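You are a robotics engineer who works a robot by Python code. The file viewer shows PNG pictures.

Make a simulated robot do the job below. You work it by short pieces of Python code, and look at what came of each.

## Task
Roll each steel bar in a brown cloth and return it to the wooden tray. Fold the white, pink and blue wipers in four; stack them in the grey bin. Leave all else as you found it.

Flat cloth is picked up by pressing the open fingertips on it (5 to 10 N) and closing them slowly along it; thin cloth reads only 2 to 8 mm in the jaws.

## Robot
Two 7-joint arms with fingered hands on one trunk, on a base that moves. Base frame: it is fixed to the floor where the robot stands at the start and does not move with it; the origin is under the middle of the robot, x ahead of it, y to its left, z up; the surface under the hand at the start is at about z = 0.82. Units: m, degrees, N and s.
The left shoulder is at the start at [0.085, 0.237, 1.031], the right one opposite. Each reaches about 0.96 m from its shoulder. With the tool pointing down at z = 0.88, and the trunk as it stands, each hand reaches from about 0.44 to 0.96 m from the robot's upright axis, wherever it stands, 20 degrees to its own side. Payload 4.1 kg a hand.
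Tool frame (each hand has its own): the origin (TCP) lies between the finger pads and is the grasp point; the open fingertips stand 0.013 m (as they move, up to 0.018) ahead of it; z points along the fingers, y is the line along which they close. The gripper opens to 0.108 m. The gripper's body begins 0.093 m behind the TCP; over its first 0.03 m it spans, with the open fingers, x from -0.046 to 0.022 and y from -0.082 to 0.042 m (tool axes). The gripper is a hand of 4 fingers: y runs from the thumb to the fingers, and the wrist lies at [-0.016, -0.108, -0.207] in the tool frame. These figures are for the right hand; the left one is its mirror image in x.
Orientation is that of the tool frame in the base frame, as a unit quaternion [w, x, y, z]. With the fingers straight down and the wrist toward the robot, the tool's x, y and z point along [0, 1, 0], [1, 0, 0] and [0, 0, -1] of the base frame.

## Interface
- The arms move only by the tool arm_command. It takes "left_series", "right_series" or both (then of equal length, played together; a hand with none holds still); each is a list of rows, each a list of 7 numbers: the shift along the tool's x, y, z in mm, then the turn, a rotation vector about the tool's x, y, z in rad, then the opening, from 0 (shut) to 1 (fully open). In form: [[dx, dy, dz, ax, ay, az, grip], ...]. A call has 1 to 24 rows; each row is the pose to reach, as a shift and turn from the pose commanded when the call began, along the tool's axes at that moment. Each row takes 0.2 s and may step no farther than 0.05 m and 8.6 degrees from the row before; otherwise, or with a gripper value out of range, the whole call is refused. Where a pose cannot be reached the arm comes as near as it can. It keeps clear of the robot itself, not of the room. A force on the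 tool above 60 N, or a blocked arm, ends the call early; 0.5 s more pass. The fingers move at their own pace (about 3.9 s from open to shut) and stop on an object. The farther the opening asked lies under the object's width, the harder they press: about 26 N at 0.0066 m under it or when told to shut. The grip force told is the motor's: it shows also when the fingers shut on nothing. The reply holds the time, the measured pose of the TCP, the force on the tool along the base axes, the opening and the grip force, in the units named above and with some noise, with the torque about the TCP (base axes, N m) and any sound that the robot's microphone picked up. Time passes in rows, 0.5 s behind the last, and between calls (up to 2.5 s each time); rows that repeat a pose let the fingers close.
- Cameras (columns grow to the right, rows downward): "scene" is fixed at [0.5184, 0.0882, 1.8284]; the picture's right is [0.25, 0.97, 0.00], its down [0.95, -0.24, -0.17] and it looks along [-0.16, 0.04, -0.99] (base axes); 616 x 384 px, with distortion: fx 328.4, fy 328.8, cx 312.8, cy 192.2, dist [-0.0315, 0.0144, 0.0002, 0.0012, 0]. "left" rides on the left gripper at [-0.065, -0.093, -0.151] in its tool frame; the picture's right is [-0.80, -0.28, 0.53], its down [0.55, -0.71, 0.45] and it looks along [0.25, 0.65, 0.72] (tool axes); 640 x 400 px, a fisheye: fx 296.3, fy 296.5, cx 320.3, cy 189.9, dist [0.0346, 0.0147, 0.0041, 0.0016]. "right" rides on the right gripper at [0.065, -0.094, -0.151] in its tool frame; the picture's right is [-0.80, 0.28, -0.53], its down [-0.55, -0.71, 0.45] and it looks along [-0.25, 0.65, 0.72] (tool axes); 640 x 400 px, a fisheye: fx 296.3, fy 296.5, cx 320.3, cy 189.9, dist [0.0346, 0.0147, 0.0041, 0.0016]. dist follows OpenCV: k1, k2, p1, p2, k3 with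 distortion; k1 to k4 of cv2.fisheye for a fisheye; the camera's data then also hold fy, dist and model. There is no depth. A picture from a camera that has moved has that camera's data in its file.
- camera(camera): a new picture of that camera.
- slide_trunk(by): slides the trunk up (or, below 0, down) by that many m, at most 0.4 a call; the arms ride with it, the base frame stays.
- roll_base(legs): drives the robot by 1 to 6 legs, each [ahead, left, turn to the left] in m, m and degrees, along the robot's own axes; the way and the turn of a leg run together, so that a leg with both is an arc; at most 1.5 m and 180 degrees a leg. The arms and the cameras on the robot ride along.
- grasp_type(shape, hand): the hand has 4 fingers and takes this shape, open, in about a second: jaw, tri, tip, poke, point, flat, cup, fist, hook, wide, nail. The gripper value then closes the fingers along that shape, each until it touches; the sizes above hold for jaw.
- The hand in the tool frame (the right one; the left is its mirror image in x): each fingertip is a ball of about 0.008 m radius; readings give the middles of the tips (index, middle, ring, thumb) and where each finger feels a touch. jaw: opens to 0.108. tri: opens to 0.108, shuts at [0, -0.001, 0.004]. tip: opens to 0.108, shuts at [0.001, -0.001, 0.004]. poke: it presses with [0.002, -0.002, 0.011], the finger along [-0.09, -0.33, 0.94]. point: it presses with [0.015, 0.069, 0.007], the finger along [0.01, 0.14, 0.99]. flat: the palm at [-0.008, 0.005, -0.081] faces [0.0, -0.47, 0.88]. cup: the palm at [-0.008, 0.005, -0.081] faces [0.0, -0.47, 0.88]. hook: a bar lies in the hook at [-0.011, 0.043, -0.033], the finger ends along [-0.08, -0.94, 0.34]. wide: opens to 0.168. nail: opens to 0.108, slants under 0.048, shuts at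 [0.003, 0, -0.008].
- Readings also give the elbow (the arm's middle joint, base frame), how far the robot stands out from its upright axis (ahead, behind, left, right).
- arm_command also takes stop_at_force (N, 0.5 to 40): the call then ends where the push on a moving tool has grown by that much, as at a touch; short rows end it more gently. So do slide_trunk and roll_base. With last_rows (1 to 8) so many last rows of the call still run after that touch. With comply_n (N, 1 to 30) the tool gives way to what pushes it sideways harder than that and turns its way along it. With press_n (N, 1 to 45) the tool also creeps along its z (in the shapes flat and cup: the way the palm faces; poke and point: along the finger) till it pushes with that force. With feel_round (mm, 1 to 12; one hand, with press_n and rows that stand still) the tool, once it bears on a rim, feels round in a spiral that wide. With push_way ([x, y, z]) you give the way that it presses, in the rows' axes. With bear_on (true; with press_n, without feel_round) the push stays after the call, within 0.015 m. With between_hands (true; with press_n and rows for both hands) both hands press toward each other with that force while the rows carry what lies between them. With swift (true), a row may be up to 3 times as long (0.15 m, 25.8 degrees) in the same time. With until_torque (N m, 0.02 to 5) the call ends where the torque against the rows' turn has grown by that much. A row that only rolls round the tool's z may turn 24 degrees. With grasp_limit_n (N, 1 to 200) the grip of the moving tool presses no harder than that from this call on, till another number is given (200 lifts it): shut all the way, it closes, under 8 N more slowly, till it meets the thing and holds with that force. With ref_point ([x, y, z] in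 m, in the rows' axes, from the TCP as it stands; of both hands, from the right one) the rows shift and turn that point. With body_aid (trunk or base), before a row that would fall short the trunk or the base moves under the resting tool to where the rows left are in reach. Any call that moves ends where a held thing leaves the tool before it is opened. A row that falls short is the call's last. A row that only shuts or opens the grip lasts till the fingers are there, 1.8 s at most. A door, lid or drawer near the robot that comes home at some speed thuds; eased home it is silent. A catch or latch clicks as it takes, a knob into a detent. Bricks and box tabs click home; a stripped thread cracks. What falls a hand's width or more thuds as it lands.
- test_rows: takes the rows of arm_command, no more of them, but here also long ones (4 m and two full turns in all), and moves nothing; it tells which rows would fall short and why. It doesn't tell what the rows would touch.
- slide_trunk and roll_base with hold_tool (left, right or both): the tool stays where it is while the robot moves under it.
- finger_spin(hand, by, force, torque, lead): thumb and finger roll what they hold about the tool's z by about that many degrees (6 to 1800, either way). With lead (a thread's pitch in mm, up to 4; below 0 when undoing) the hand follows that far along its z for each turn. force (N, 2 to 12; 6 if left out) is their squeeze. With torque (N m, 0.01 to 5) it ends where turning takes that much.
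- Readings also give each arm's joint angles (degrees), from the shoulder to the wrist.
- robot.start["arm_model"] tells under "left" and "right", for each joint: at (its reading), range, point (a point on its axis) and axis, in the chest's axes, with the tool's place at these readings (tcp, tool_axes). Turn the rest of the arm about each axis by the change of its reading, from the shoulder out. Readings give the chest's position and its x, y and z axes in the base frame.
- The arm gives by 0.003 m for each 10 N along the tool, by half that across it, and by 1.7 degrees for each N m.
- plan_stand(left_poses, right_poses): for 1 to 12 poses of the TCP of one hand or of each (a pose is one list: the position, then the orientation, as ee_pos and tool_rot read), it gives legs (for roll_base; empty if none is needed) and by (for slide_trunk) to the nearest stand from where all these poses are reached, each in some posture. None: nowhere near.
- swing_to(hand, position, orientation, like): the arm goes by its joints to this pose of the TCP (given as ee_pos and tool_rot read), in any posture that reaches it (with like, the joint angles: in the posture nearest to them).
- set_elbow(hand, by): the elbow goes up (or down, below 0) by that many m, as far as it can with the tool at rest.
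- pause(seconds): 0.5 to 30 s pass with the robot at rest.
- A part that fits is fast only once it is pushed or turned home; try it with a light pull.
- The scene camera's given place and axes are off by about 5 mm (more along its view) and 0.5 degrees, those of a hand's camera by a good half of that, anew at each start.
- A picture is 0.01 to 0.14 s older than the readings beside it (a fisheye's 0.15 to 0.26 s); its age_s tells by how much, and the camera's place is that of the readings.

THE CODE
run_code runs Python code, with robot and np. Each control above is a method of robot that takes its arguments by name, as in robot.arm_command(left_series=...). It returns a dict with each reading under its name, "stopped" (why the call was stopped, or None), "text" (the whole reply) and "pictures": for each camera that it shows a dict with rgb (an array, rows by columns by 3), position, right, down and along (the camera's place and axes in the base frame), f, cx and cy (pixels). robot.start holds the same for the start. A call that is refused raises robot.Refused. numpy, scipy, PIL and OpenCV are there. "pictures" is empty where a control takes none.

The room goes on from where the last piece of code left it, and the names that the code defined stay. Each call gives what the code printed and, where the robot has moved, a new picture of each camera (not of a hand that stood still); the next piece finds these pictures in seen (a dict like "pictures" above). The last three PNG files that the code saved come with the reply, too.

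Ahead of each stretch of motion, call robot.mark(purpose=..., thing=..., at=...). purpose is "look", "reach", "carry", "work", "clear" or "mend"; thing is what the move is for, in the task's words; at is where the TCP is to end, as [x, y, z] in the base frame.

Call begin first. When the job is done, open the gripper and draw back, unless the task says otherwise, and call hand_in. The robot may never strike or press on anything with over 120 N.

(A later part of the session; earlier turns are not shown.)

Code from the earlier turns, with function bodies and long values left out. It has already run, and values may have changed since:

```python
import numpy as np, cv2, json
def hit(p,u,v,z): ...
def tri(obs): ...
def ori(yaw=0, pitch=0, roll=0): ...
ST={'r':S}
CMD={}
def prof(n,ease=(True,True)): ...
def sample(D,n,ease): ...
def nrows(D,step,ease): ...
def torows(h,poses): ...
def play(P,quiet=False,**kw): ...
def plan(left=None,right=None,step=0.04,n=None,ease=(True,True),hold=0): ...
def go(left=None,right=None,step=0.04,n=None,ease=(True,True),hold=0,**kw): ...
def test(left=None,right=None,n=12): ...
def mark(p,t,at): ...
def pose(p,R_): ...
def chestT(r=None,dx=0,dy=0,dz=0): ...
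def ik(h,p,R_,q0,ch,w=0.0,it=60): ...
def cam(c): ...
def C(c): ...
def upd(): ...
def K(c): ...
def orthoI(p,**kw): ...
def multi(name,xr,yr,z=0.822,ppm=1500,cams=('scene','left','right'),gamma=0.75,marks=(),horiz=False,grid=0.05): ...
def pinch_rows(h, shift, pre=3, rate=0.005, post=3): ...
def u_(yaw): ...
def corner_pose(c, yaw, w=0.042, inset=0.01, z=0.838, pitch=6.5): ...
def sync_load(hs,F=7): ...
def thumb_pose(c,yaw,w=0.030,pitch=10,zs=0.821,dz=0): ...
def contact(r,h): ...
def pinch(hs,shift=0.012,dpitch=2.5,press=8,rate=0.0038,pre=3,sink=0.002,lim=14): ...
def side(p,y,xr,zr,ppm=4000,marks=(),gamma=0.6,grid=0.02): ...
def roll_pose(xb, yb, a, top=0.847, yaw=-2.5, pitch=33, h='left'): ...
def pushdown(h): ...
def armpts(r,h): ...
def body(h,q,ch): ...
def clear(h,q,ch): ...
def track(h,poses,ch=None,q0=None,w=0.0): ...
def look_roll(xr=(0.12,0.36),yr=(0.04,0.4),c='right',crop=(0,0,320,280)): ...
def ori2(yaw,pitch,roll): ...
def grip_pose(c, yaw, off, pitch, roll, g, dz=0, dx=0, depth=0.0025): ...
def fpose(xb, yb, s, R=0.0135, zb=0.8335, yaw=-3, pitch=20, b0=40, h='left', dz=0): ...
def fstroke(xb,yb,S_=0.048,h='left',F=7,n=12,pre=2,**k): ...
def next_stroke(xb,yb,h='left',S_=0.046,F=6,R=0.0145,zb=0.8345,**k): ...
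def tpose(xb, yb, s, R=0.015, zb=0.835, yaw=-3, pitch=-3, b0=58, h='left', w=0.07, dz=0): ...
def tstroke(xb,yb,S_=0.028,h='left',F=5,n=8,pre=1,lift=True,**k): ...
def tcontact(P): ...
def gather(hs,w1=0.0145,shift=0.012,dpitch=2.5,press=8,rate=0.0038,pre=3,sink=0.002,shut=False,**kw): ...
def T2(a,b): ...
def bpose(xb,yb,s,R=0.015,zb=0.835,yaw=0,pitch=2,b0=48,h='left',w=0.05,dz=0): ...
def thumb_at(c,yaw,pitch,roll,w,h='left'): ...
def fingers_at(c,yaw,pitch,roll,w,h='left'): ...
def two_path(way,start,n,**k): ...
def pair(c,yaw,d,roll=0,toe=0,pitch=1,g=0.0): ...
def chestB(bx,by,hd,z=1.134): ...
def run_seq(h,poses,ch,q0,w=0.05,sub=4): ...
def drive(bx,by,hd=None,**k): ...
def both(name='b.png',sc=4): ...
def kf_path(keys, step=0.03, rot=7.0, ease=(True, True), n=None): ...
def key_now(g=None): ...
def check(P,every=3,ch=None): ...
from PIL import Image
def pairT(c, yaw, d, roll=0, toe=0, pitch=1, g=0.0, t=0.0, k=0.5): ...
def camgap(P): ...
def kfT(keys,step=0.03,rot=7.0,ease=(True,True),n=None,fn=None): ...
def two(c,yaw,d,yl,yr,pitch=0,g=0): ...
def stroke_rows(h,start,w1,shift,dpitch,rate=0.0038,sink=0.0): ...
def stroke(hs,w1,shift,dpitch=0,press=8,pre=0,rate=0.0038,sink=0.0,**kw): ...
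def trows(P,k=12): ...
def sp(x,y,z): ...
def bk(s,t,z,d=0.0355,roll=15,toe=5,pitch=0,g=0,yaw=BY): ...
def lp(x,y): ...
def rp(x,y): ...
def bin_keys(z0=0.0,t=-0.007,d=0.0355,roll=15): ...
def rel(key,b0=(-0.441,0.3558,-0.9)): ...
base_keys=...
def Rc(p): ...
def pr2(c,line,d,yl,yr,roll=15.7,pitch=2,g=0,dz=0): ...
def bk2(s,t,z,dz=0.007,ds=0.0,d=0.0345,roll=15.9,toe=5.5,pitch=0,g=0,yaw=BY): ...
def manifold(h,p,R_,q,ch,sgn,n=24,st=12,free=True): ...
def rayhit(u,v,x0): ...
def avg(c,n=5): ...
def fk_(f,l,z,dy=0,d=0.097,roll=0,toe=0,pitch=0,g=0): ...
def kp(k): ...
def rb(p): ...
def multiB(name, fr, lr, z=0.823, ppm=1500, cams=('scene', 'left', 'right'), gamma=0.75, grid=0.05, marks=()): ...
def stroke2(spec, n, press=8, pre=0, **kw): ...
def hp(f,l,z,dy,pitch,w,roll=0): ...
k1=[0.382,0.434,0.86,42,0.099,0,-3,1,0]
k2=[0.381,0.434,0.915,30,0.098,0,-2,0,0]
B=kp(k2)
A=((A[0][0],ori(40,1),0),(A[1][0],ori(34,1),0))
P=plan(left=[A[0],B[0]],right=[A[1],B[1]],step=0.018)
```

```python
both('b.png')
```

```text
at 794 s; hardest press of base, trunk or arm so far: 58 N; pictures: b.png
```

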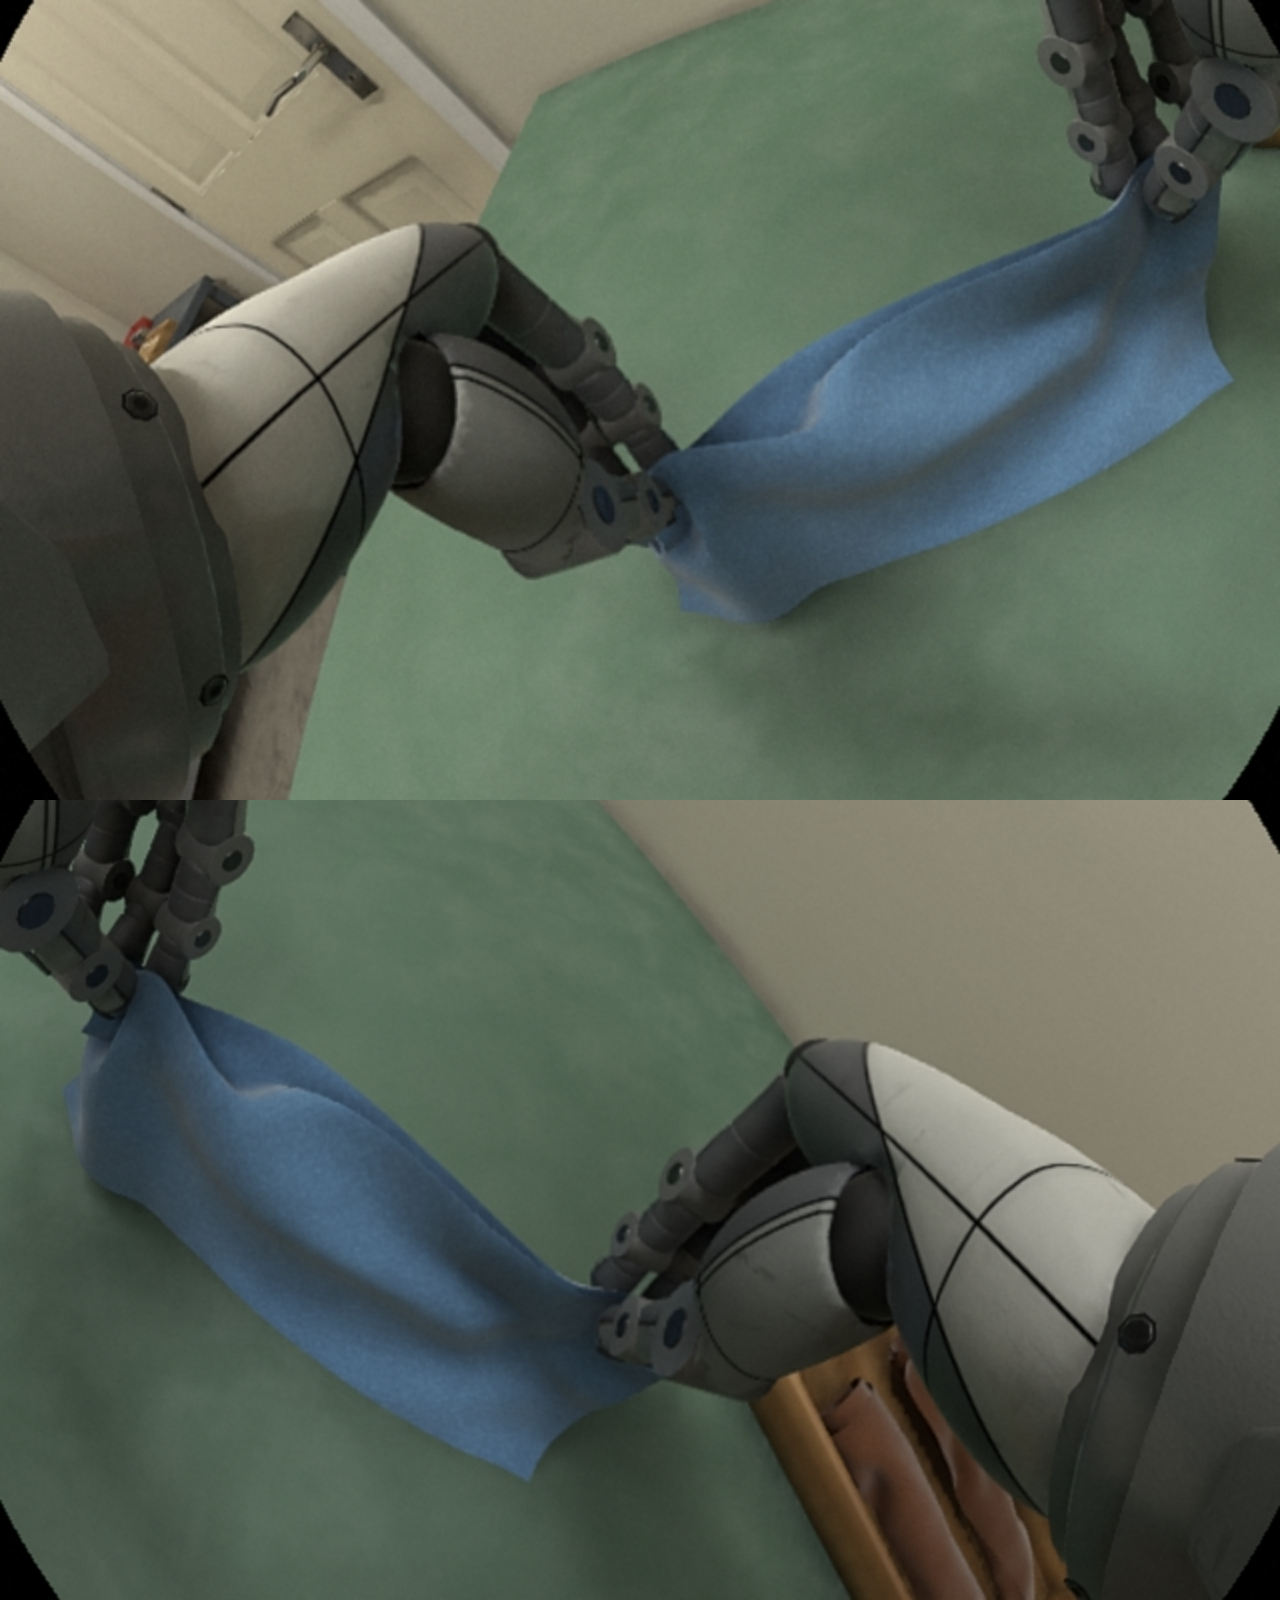

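```python
ks=[rel(k) for k in base_keys]
for k in ks: k[4]=0.098; k[6]=-1
P=kf_path([key_now(0)]+ks[:2],step=0.03,rot=6.5)
check(P); print(len(P['left']),camgap(P))
mark('carry','blue wiper',P['right'][-1][0])
r=play(P)
```

```text
left err 0.0000 margin [(23, 3), (28, 3), (37, 3), (45, 5), (43, 5)] clear 0.171 [ 68.  53. -47.  90. 100. -72. -27.]
right err 0.0000 margin [(30, 5), (22, 5), (18, 5), (15, 5), (15, 5)] clear 0.241 [ 120.    5. -104.   67.  -68.  100.  -30.]
14 0.05994424215325389
t 797.6 stopped: None | base [-0.1096, 0.0383, 35.1] chest z 1.1321
  left [0.3689, 0.5915, 0.9651] yaw/pitch/roll [-38.8   0.2  -0.4] F [-1.1, 2.8, 0.1] T [-0.38, -0.24, -0.01] w 0.0014 gf 13.7 elb [-0.037, 0.638, 1.08] q [64.0, 49.2, -39.4, 89.7, 94.4, -78.0, -26.2]
  right [0.2424, 0.4404, 0.9666] yaw/pitch/roll [-41.1   0.   -0.5] F [-0.6, 0.0, -1.5] T [0.07, -0.07, 0.11] w 0.0 gf 14.3 elb [0.286, 0.214, 1.287] q [116.9, 6.1, -99.8, 67.1, -72.9, 103.4, -28.6]
  * left joints allow a turn about the tool's z of [60.0, -10.0]
  * right joints allow a turn about the tool's z of [10.0, -140.0]
  * hardest press of base, trunk or arm so far 58 N
  * stops so far 1
at 798 s; hardest press of base, trunk or arm so far: 58 N; pictures: scene, right, left
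```

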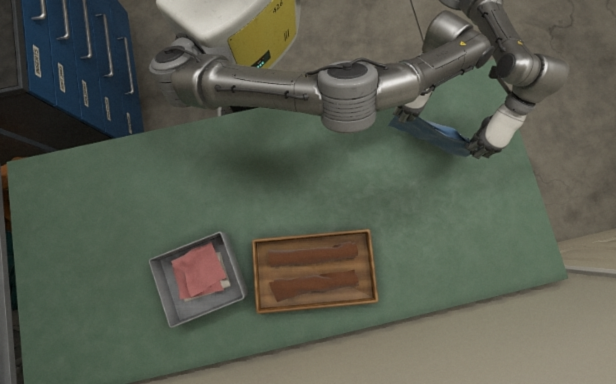

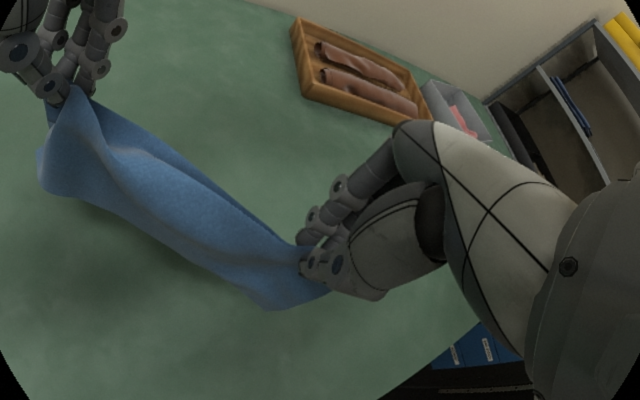

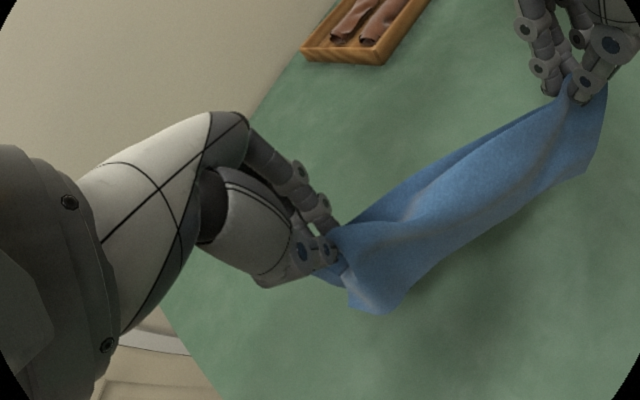

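```python
both('b.png'); avg('scene',4)
im=np.array(K('scene')['rgb']); Image.fromarray(im).crop((340,90,500,230)).resize((1120,980),Image.LANCZOS).save('s.png')
```

```text
at 800 s; hardest press of base, trunk or arm so far: 58 N; pictures: b.png, s.png
```

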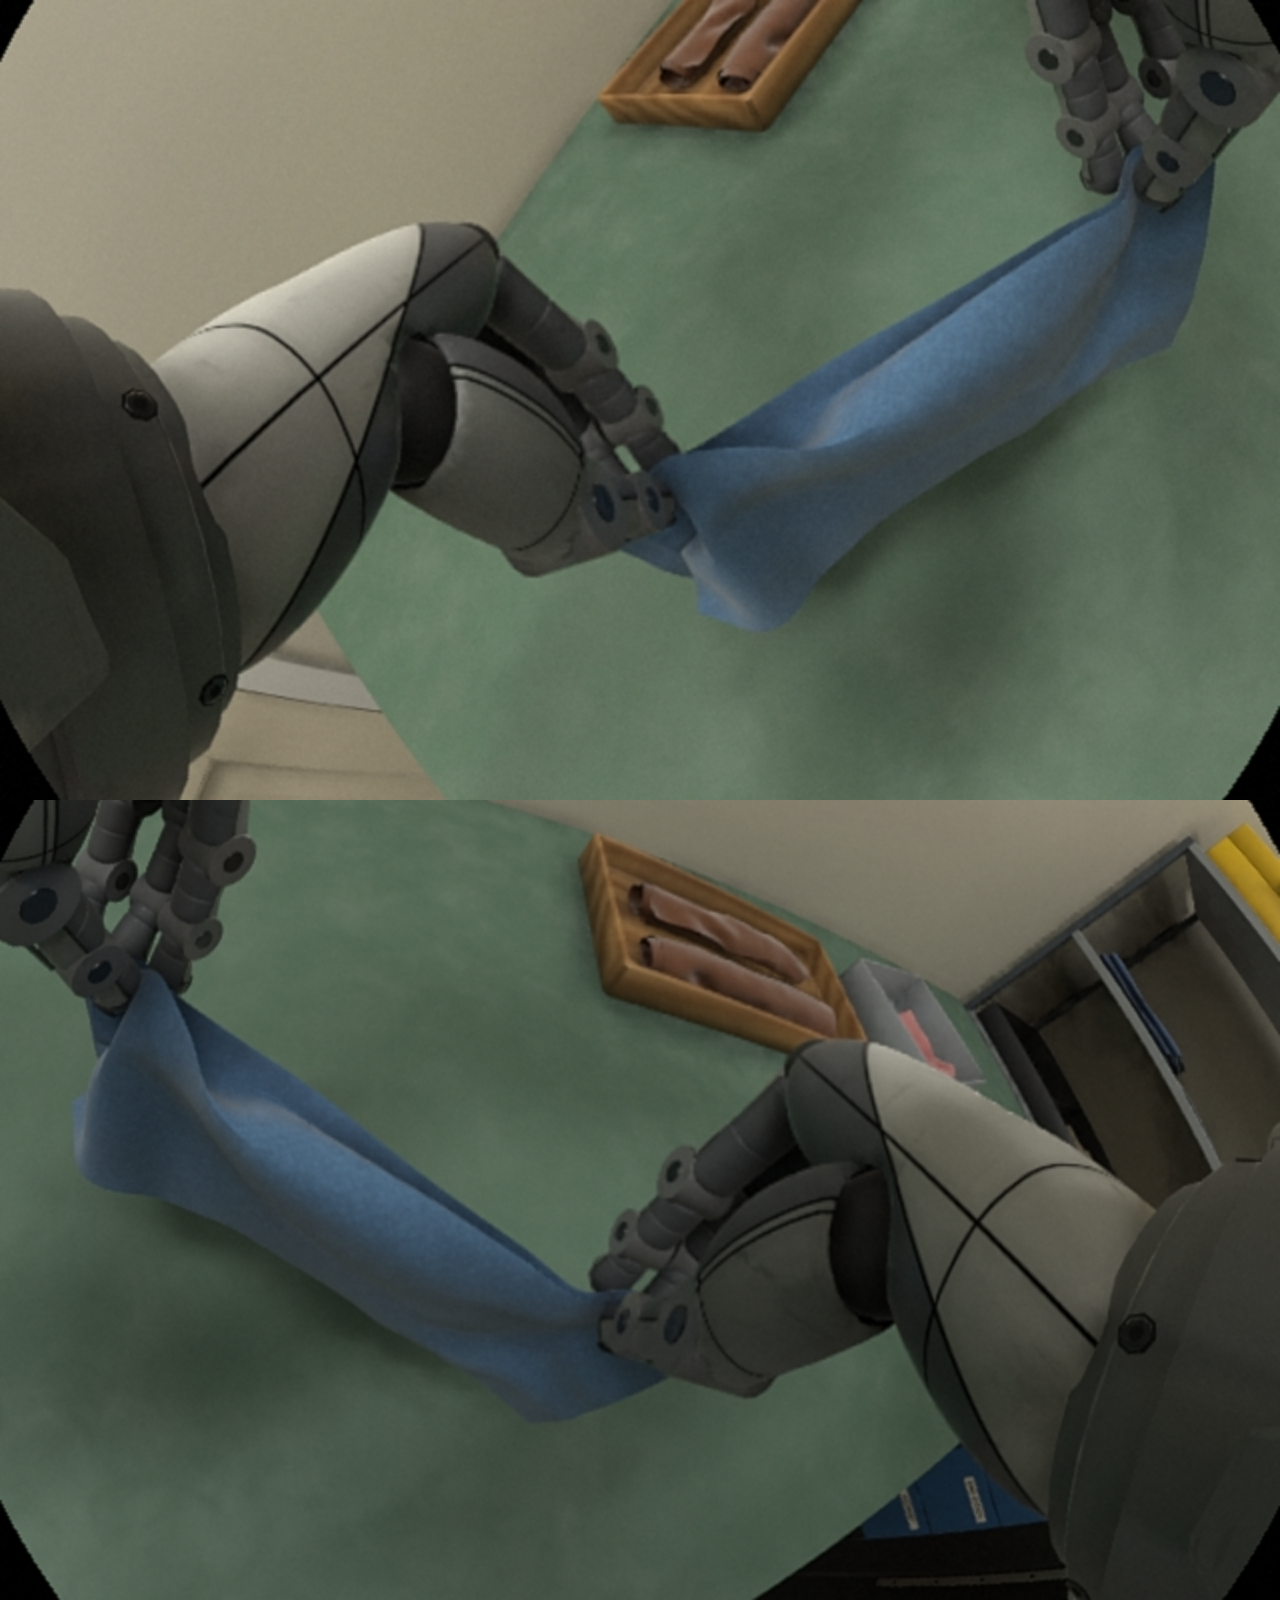

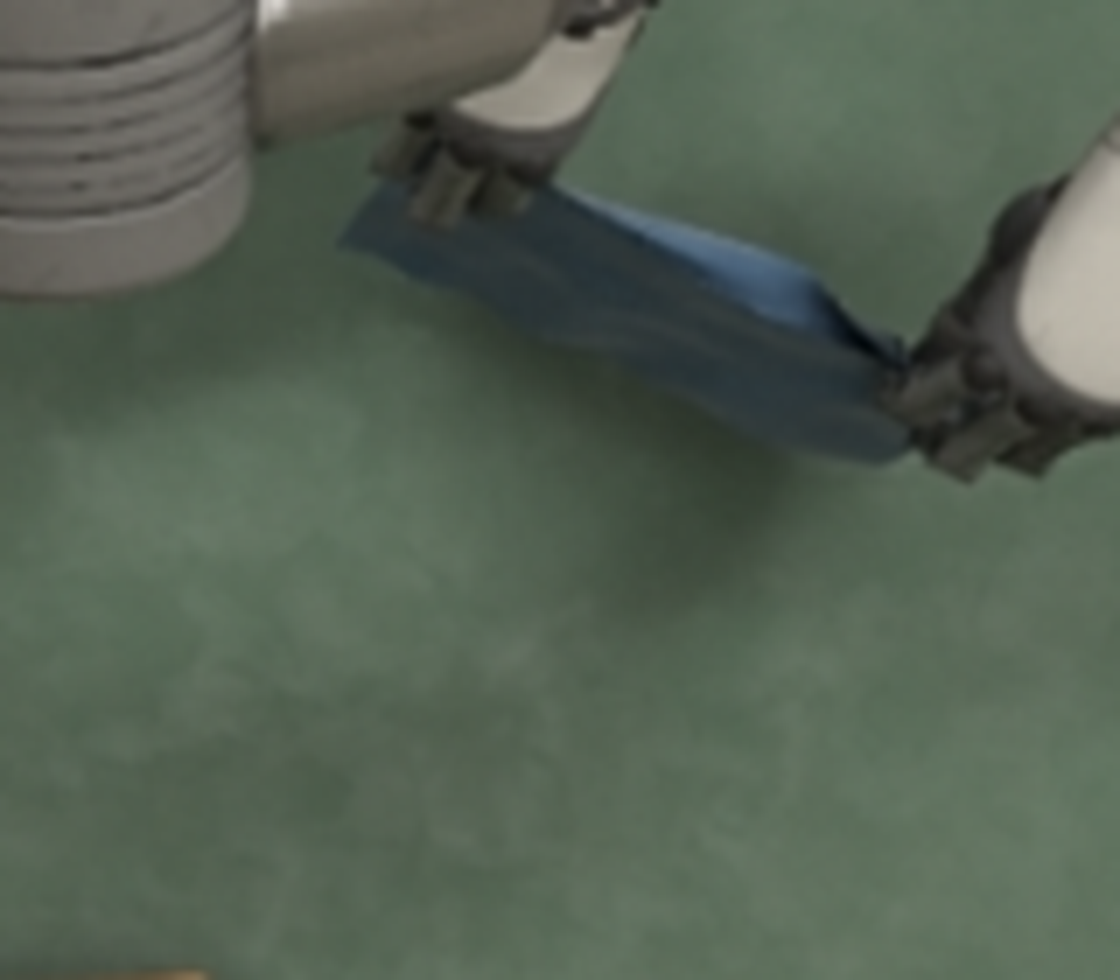

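```python
L,Rr,Sc=K('left'),K('right'),K('scene')
pl,pr=np.array(ST['r']['left_ee_pos']),np.array(ST['r']['right_ee_pos']); c=(pl+pr)/2; yaw=-40
def loc(X): v=X-c; return np.round([v@u_(yaw),v@u_(yaw+90),v[2]],3)
for n,o in {'nearL':[(L,350,306),(Rr,37.5,150)],'nearR a':[(L,586,172.5),(Rr,265,310)],'nearR b':[(L,586,172.5),(Rr,332,289)],'bulgeL':[(L,385,315),(Rr,45,192)]}.items():
    X,e=tri(o); print(n,loc(X),e)
for z in (0.83,0.85,0.87): print(z,'farR',loc(hit(Sc,388.3,124.6,z)),'farmid',loc(hit(Sc,340+620/7,90+360/7,z)),'farL',loc(hit(Sc,340+870/7,90+462/7,z)))
a=Image.fromarray(np.array(K('right')['rgb'])).crop((0,60,200,220)).resize((1000,800),Image.LANCZOS)
b=Image.fromarray(np.array(K('left')['rgb'])).crop((440,40,640,200)).resize((1000,800),Image.LANCZOS)
im=np.hstack([np.array(a),np.array(b)]).astype(float)/255
Image.fromarray((im**0.6*255).astype(np.uint8)).save('z.png')
```

```text
nearL [-0.02   0.12  -0.074] [0.0007, 0.0007]
nearR a [-0.021 -0.114 -0.1  ] [0.0002, 0.0002]
nearR b [-0.087 -0.009  0.134] [0.0258, 0.0258]
bulgeL [-0.036  0.101 -0.097] [0.0009, 0.0009]
0.83 farR [-0.006 -0.125 -0.136] farmid [-0.011  0.013 -0.136] farL [-0.017  0.133 -0.136]
0.85 farR [ 0.003 -0.126 -0.116] farmid [-0.002  0.009 -0.116] farL [-0.008  0.127 -0.116]
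0.87 farR [ 0.012 -0.127 -0.096] farmid [ 0.007  0.005 -0.096] farL [ 0.001  0.12  -0.096]
at 800 s; hardest press of base, trunk or arm so far: 58 N; pictures: z.png
```

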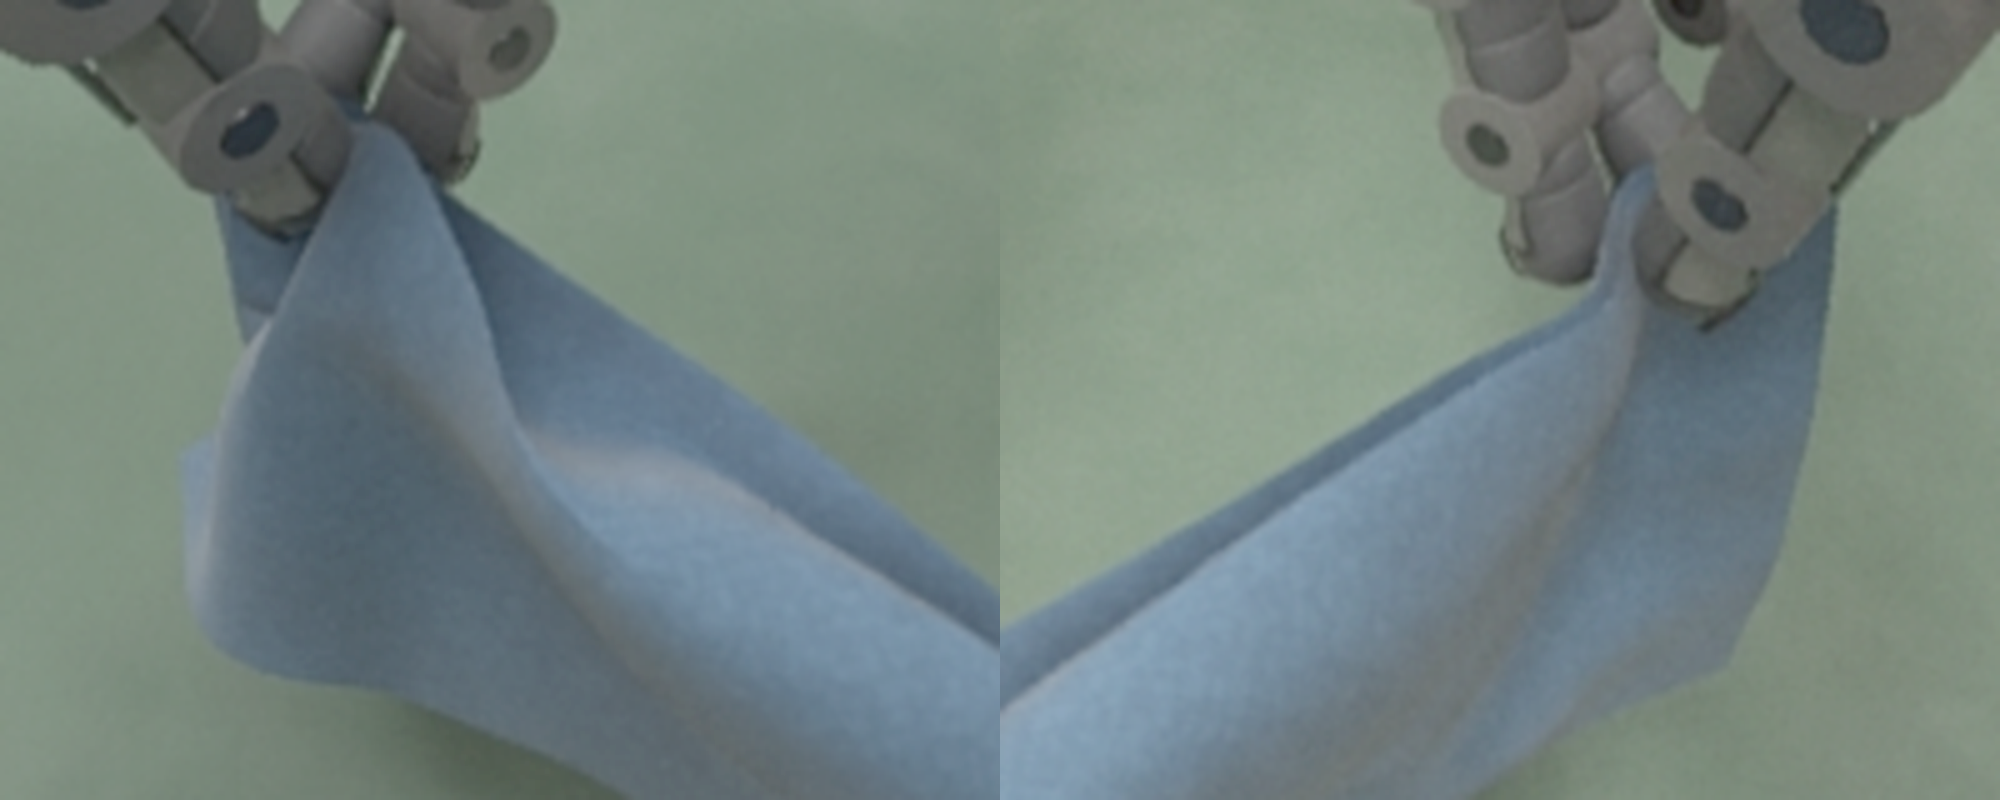

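```python
ks=[rel(k) for k in base_keys]
for k in ks: k[4]=0.098; k[6]=-1
ks[-1][2]=0.847; ks[-2][2]=0.857
P=kf_path([key_now(0)]+ks[2:],step=0.02,rot=6.5)
check(P); print(len(P['left']),camgap(P))
mark('carry','blue wiper',P['right'][-1][0])
r=play(P)
```

```text
left err 0.0000 margin [(37, 5), (38, 5), (39, 5), (38, 5), (37, 3)] clear 0.18 [ 80.  18. -65.  57.  85. -77. -27.]
right err 0.0000 margin [(15, 5), (22, 5), (30, 5), (36, 5), (39, 5)] clear 0.18 [ 100.   36. -104.   93.  -83.   76.  -27.]
14 0.06280560290395208
t 804.1 stopped: None | base [-0.1096, 0.0383, 35.1] chest z 1.1325
  left [0.5024, 0.466, 0.844] yaw/pitch/roll [-42.6 -21.9  -0.2] F [0.2, 1.2, -1.3] T [-0.39, 0.05, 0.05] w 0.0014 gf 13.9 elb [0.148, 0.49, 1.076] q [77.6, 16.3, -59.4, 55.8, 79.3, -80.3, -27.1]
  right [0.366, 0.3234, 0.846] yaw/pitch/roll [-45.2 -22.   -0.2] F [0.6, 1.4, -0.6] T [-0.33, 0.14, -0.13] w 0.0 gf 14.0 elb [0.446, 0.052, 1.233] q [98.9, 36.0, -103.3, 93.2, -84.0, 76.2, -26.3]
  * left joints allow a turn about the tool's z of [10.0, -10.0]
  * right joints allow a turn about the tool's z of [20.0, -240.0]
  * hardest press of base, trunk or arm so far 58 N
  * stops so far 1
at 804 s; hardest press of base, trunk or arm so far: 58 N; pictures: scene, right, left
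```

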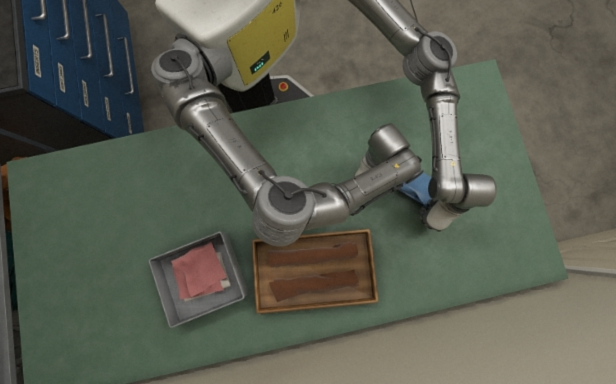

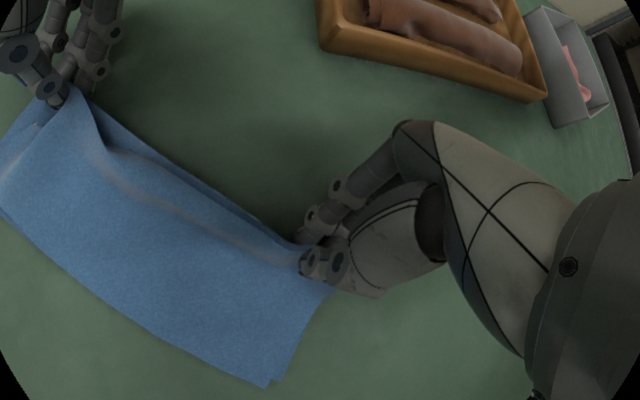

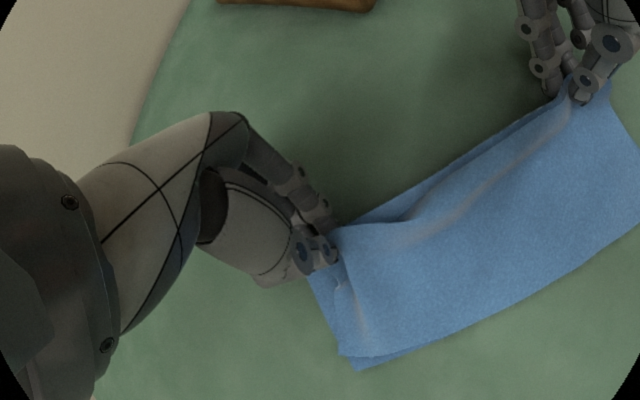

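```python
both('b.png'); multiB('m.png',(0.45,0.85),(-0.12,0.30),ppm=1300)
```

```text
at 804 s; hardest press of base, trunk or arm so far: 58 N; pictures: b.png, m.png
```

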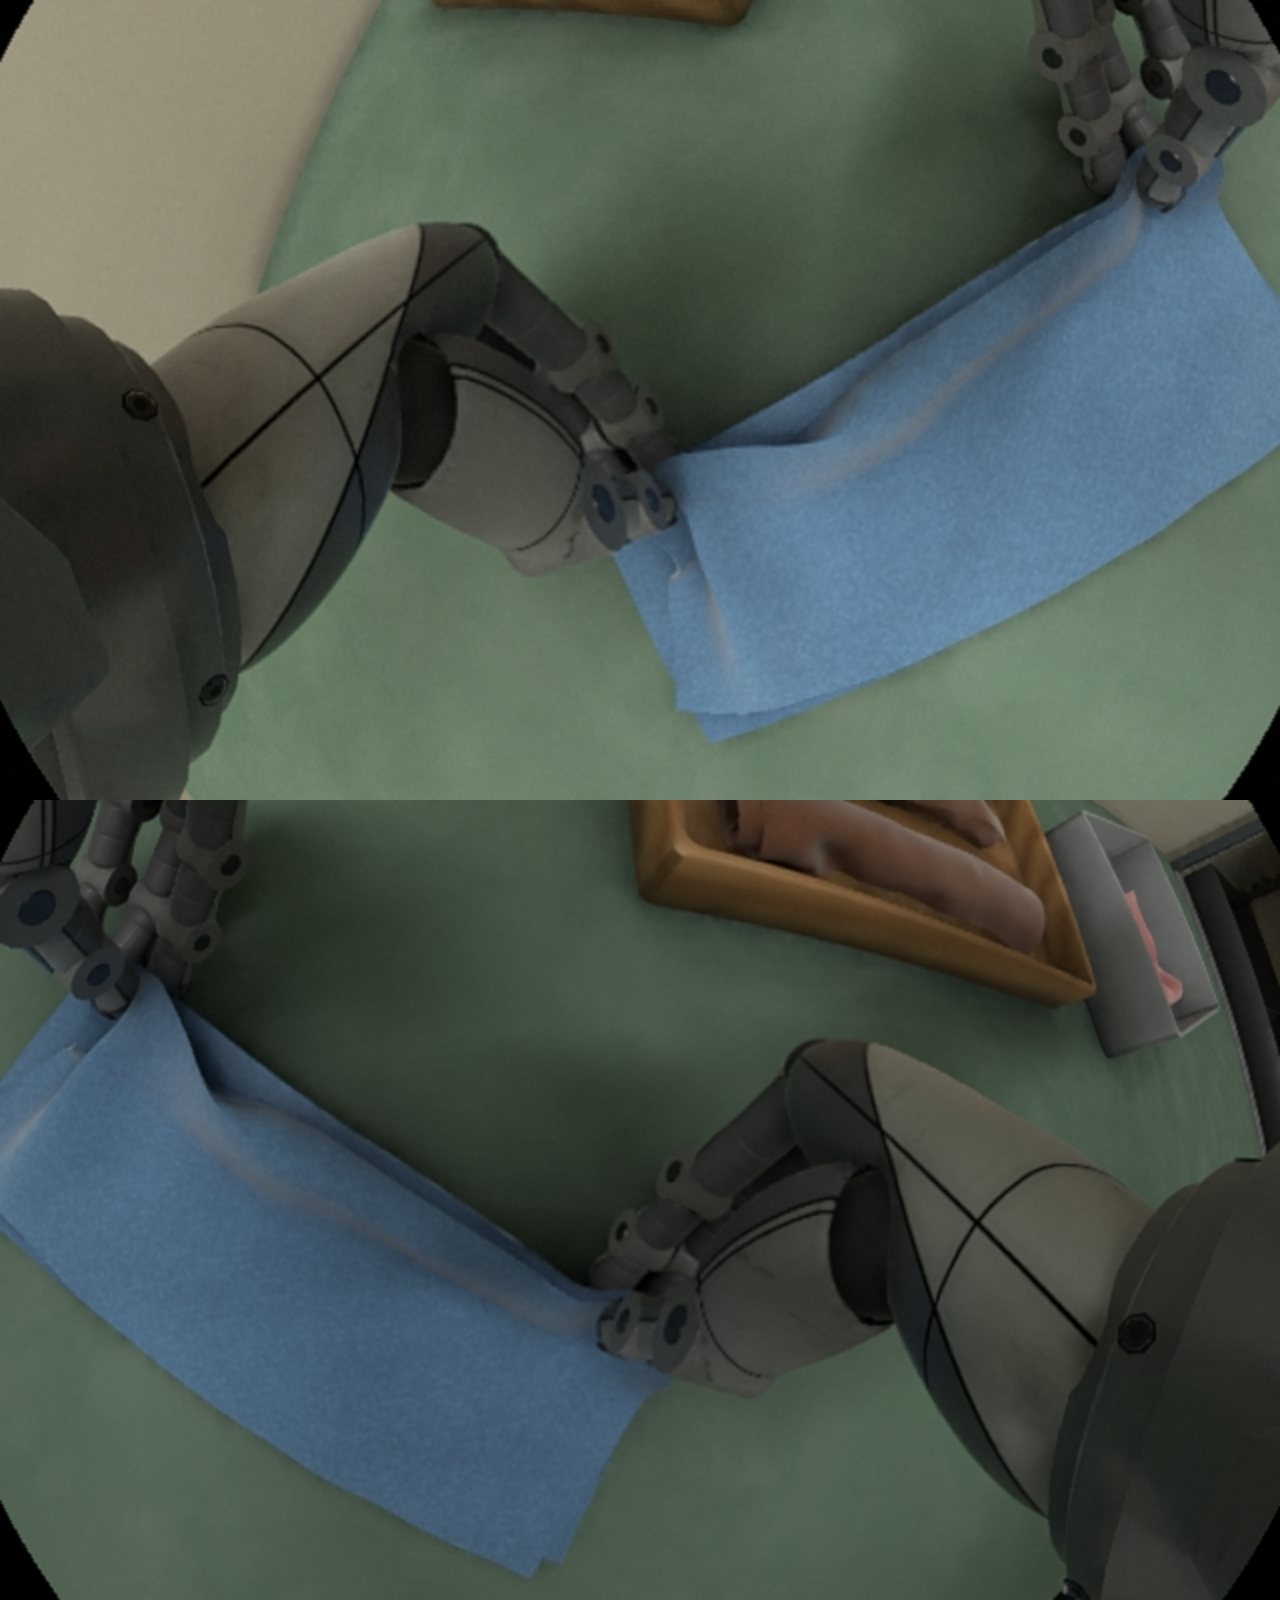

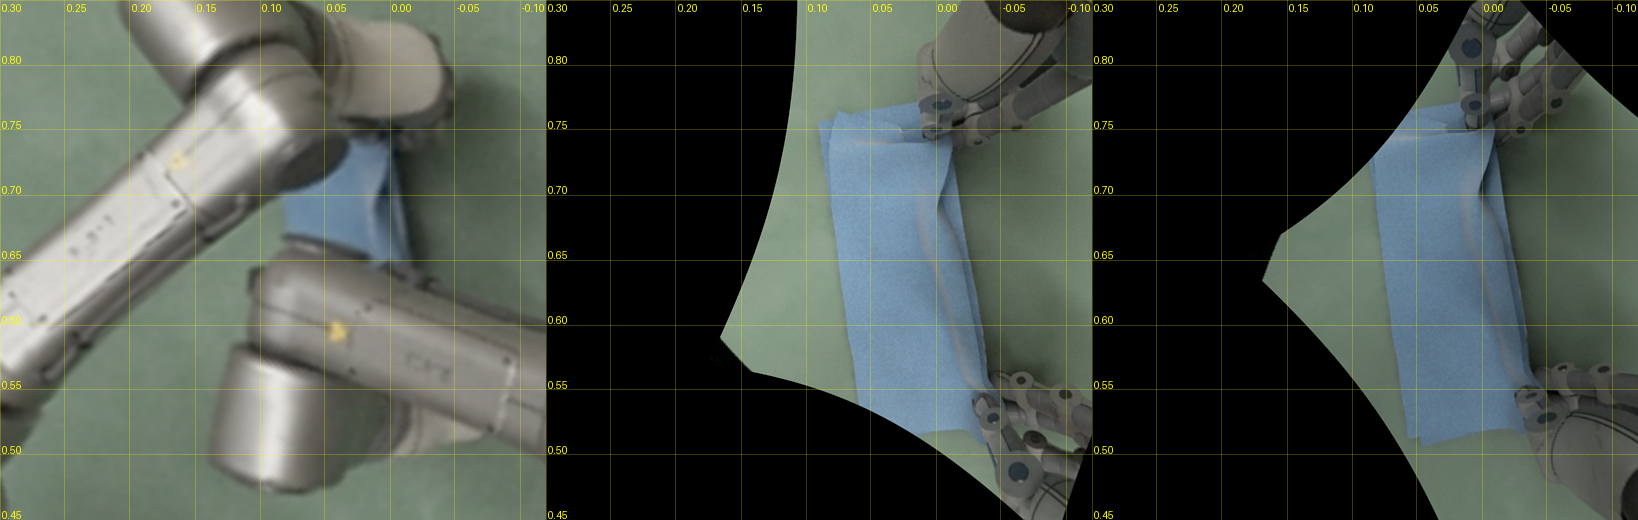

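```python
k=key_now(0); c=np.array(k[:3]); yaw=k[3]; d=k[4]; u=u_(yaw); Z=np.array([0,0,1.])
cc=np.array([0.396,0.424,0])
keys=[k,[*(c+u*.012-.001*Z),yaw,d,0,0,-20,.27],[*(c+u*.028+.0*Z),yaw,d,0,0,-12,.34],[*(c+u*.03+.042*Z),yaw+4,d,1,0,-6,.42],
      [*(cc+u*0.02+0.912*Z),yaw+45,.07,7,2,0,.55],[*(cc+0.89*Z),43,.042,13,5,1.4,.62]]
P=kf_path(keys,step=.03,rot=7.5)
check(P); print(len(P['left']),camgap(P))
print('lowest tip',min((p+R_@np.array([0,g*0.054+0.008,0.004]))[2]-0.008 for h in P for p,R_,g in P[h]))
mark('clear','blue wiper',P['right'][-1][0])
r=play(P,grasp_limit_n=200)
```

```text
left err 0.0000 margin [(35, 5), (37, 3), (43, 5), (47, 3), (32, 3), (24, 3), (21, 3), (21, 3)] clear 0.133 [ 56.  45. -60. 123.  34. -84.  90.]
right err 0.0000 margin [(38, 5), (34, 5), (28, 5), (31, 5), (39, 3), (39, 3), (27, 7), (28, 7)] clear 0.175 [  97.   47.  -98.   98. -115.   41. -100.]
21 0.0413948937720174
lowest tip 0.826712975786966
t 809.5 stopped: None | base [-0.1096, 0.0383, 35.1] chest z 1.1318
  left [0.3687, 0.4558, 0.888] yaw/pitch/roll [ 38.3   1.  -12.8] F [-1.5, 4.1, -0.5] T [-0.66, -0.45, -0.48] w 0.0643 gf 0.0 elb [-0.032, 0.587, 0.951] q [48.4, 36.6, -49.4, 121.3, 29.8, -91.5, 80.5]
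  right [0.426, 0.3932, 0.8894] yaw/pitch/roll [47.8  1.4 13. ] F [-0.2, -0.6, -0.3] T [-0.03, 0.04, 0.12] w 0.0658 gf 0.0 elb [0.45, 0.002, 1.282] q [105.3, 44.8, -110.1, 98.2, -113.9, 32.9, -92.9]
  * left joints allow a turn about the tool's z of [250.0, -50.0]
  * right joints allow a turn about the tool's z of [350.0, -10.0]
  * hardest press of base, trunk or arm so far 58 N
  * stops so far 1
at 809 s; hardest press of base, trunk or arm so far: 58 N; pictures: scene, right, left
```

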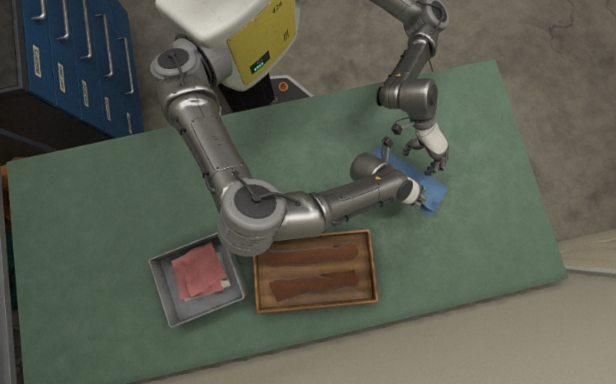

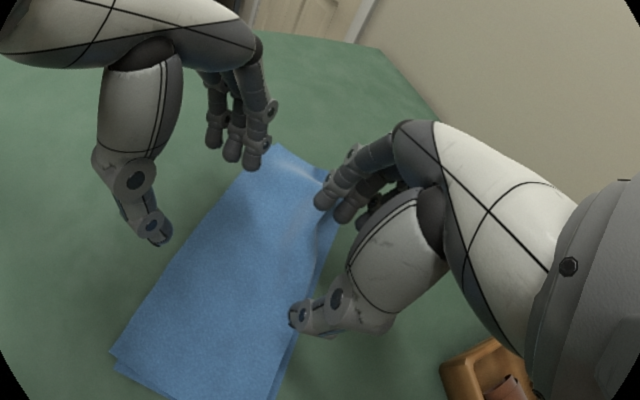

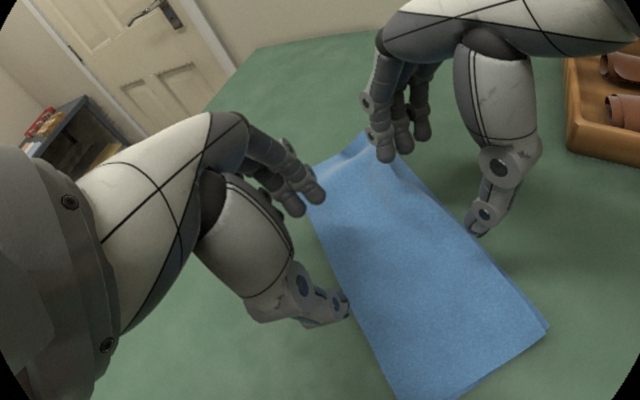

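```python
both('b.png'); multiB('m.png',(0.46,0.82),(-0.10,0.16),ppm=2000,z=0.825)
```

```text
at 809 s; hardest press of base, trunk or arm so far: 58 N; pictures: b.png, m.png
```

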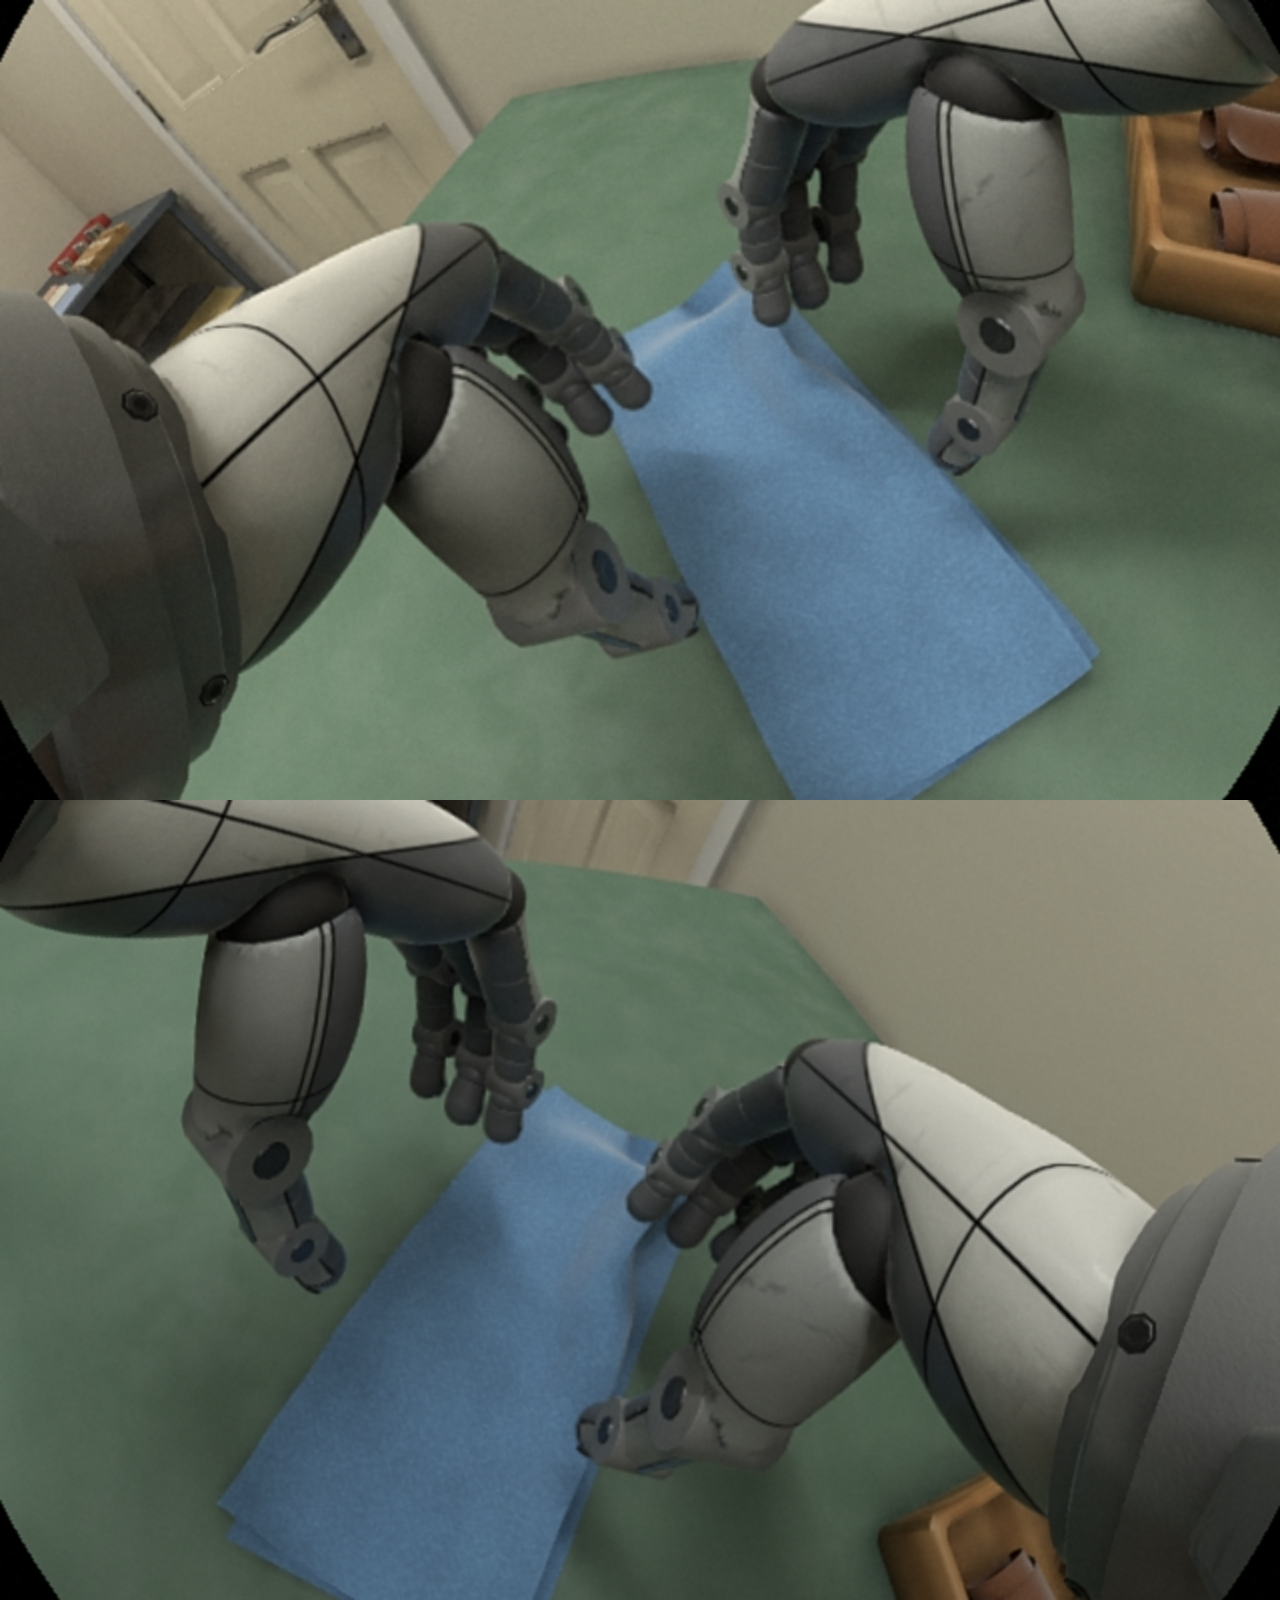

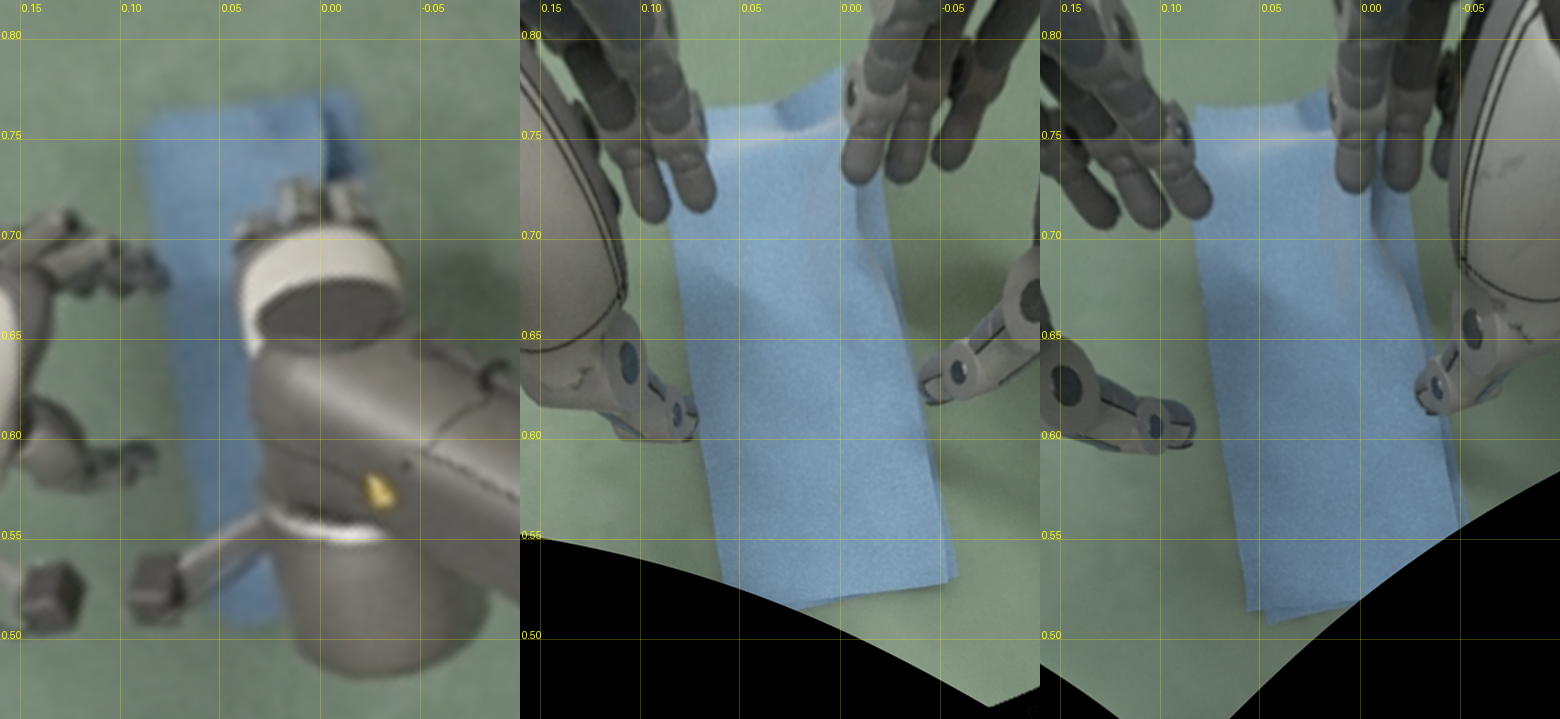

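```python
k2=fk_(0.640,0.0165,0.8435,dy=8.1,d=0.0275,roll=17.5,toe=5.5,pitch=2.4,g=0.078/0.108)
k1=list(k2); k1[2]=0.862; k1[4]=0.031; k1[5]=16.7
P=kf_path([key_now(),k1,k2],step=0.016,rot=5)
print(len(P['left']),camgap(P)); check(P); trows(P)
```

```text
6 0.038691831637188014
left err 0.0000 margin [(23, 3), (25, 3), (26, 3)] clear 0.077 [ 46.  37. -56. 118.  24. -81.  86.]
right err 0.0000 margin [(21, 7), (21, 7), (23, 7)] clear 0.14 [  91.   46.  -98.   97. -122.   35.  -95.]
every row is in reach
left fingertips at the last pose, as now bent (base frame): [[0.425, 0.458, 0.841], [0.414, 0.472, 0.835], [0.402, 0.487, 0.834], [0.353, 0.417, 0.836]]
right fingertips at the last pose, as now bent (base frame): [[0.444, 0.436, 0.843], [0.458, 0.424, 0.837], [0.471, 0.413, 0.836], [0.399, 0.367, 0.837]]
at 809 s; hardest press of base, trunk or arm so far: 58 N; pictures: scene
```

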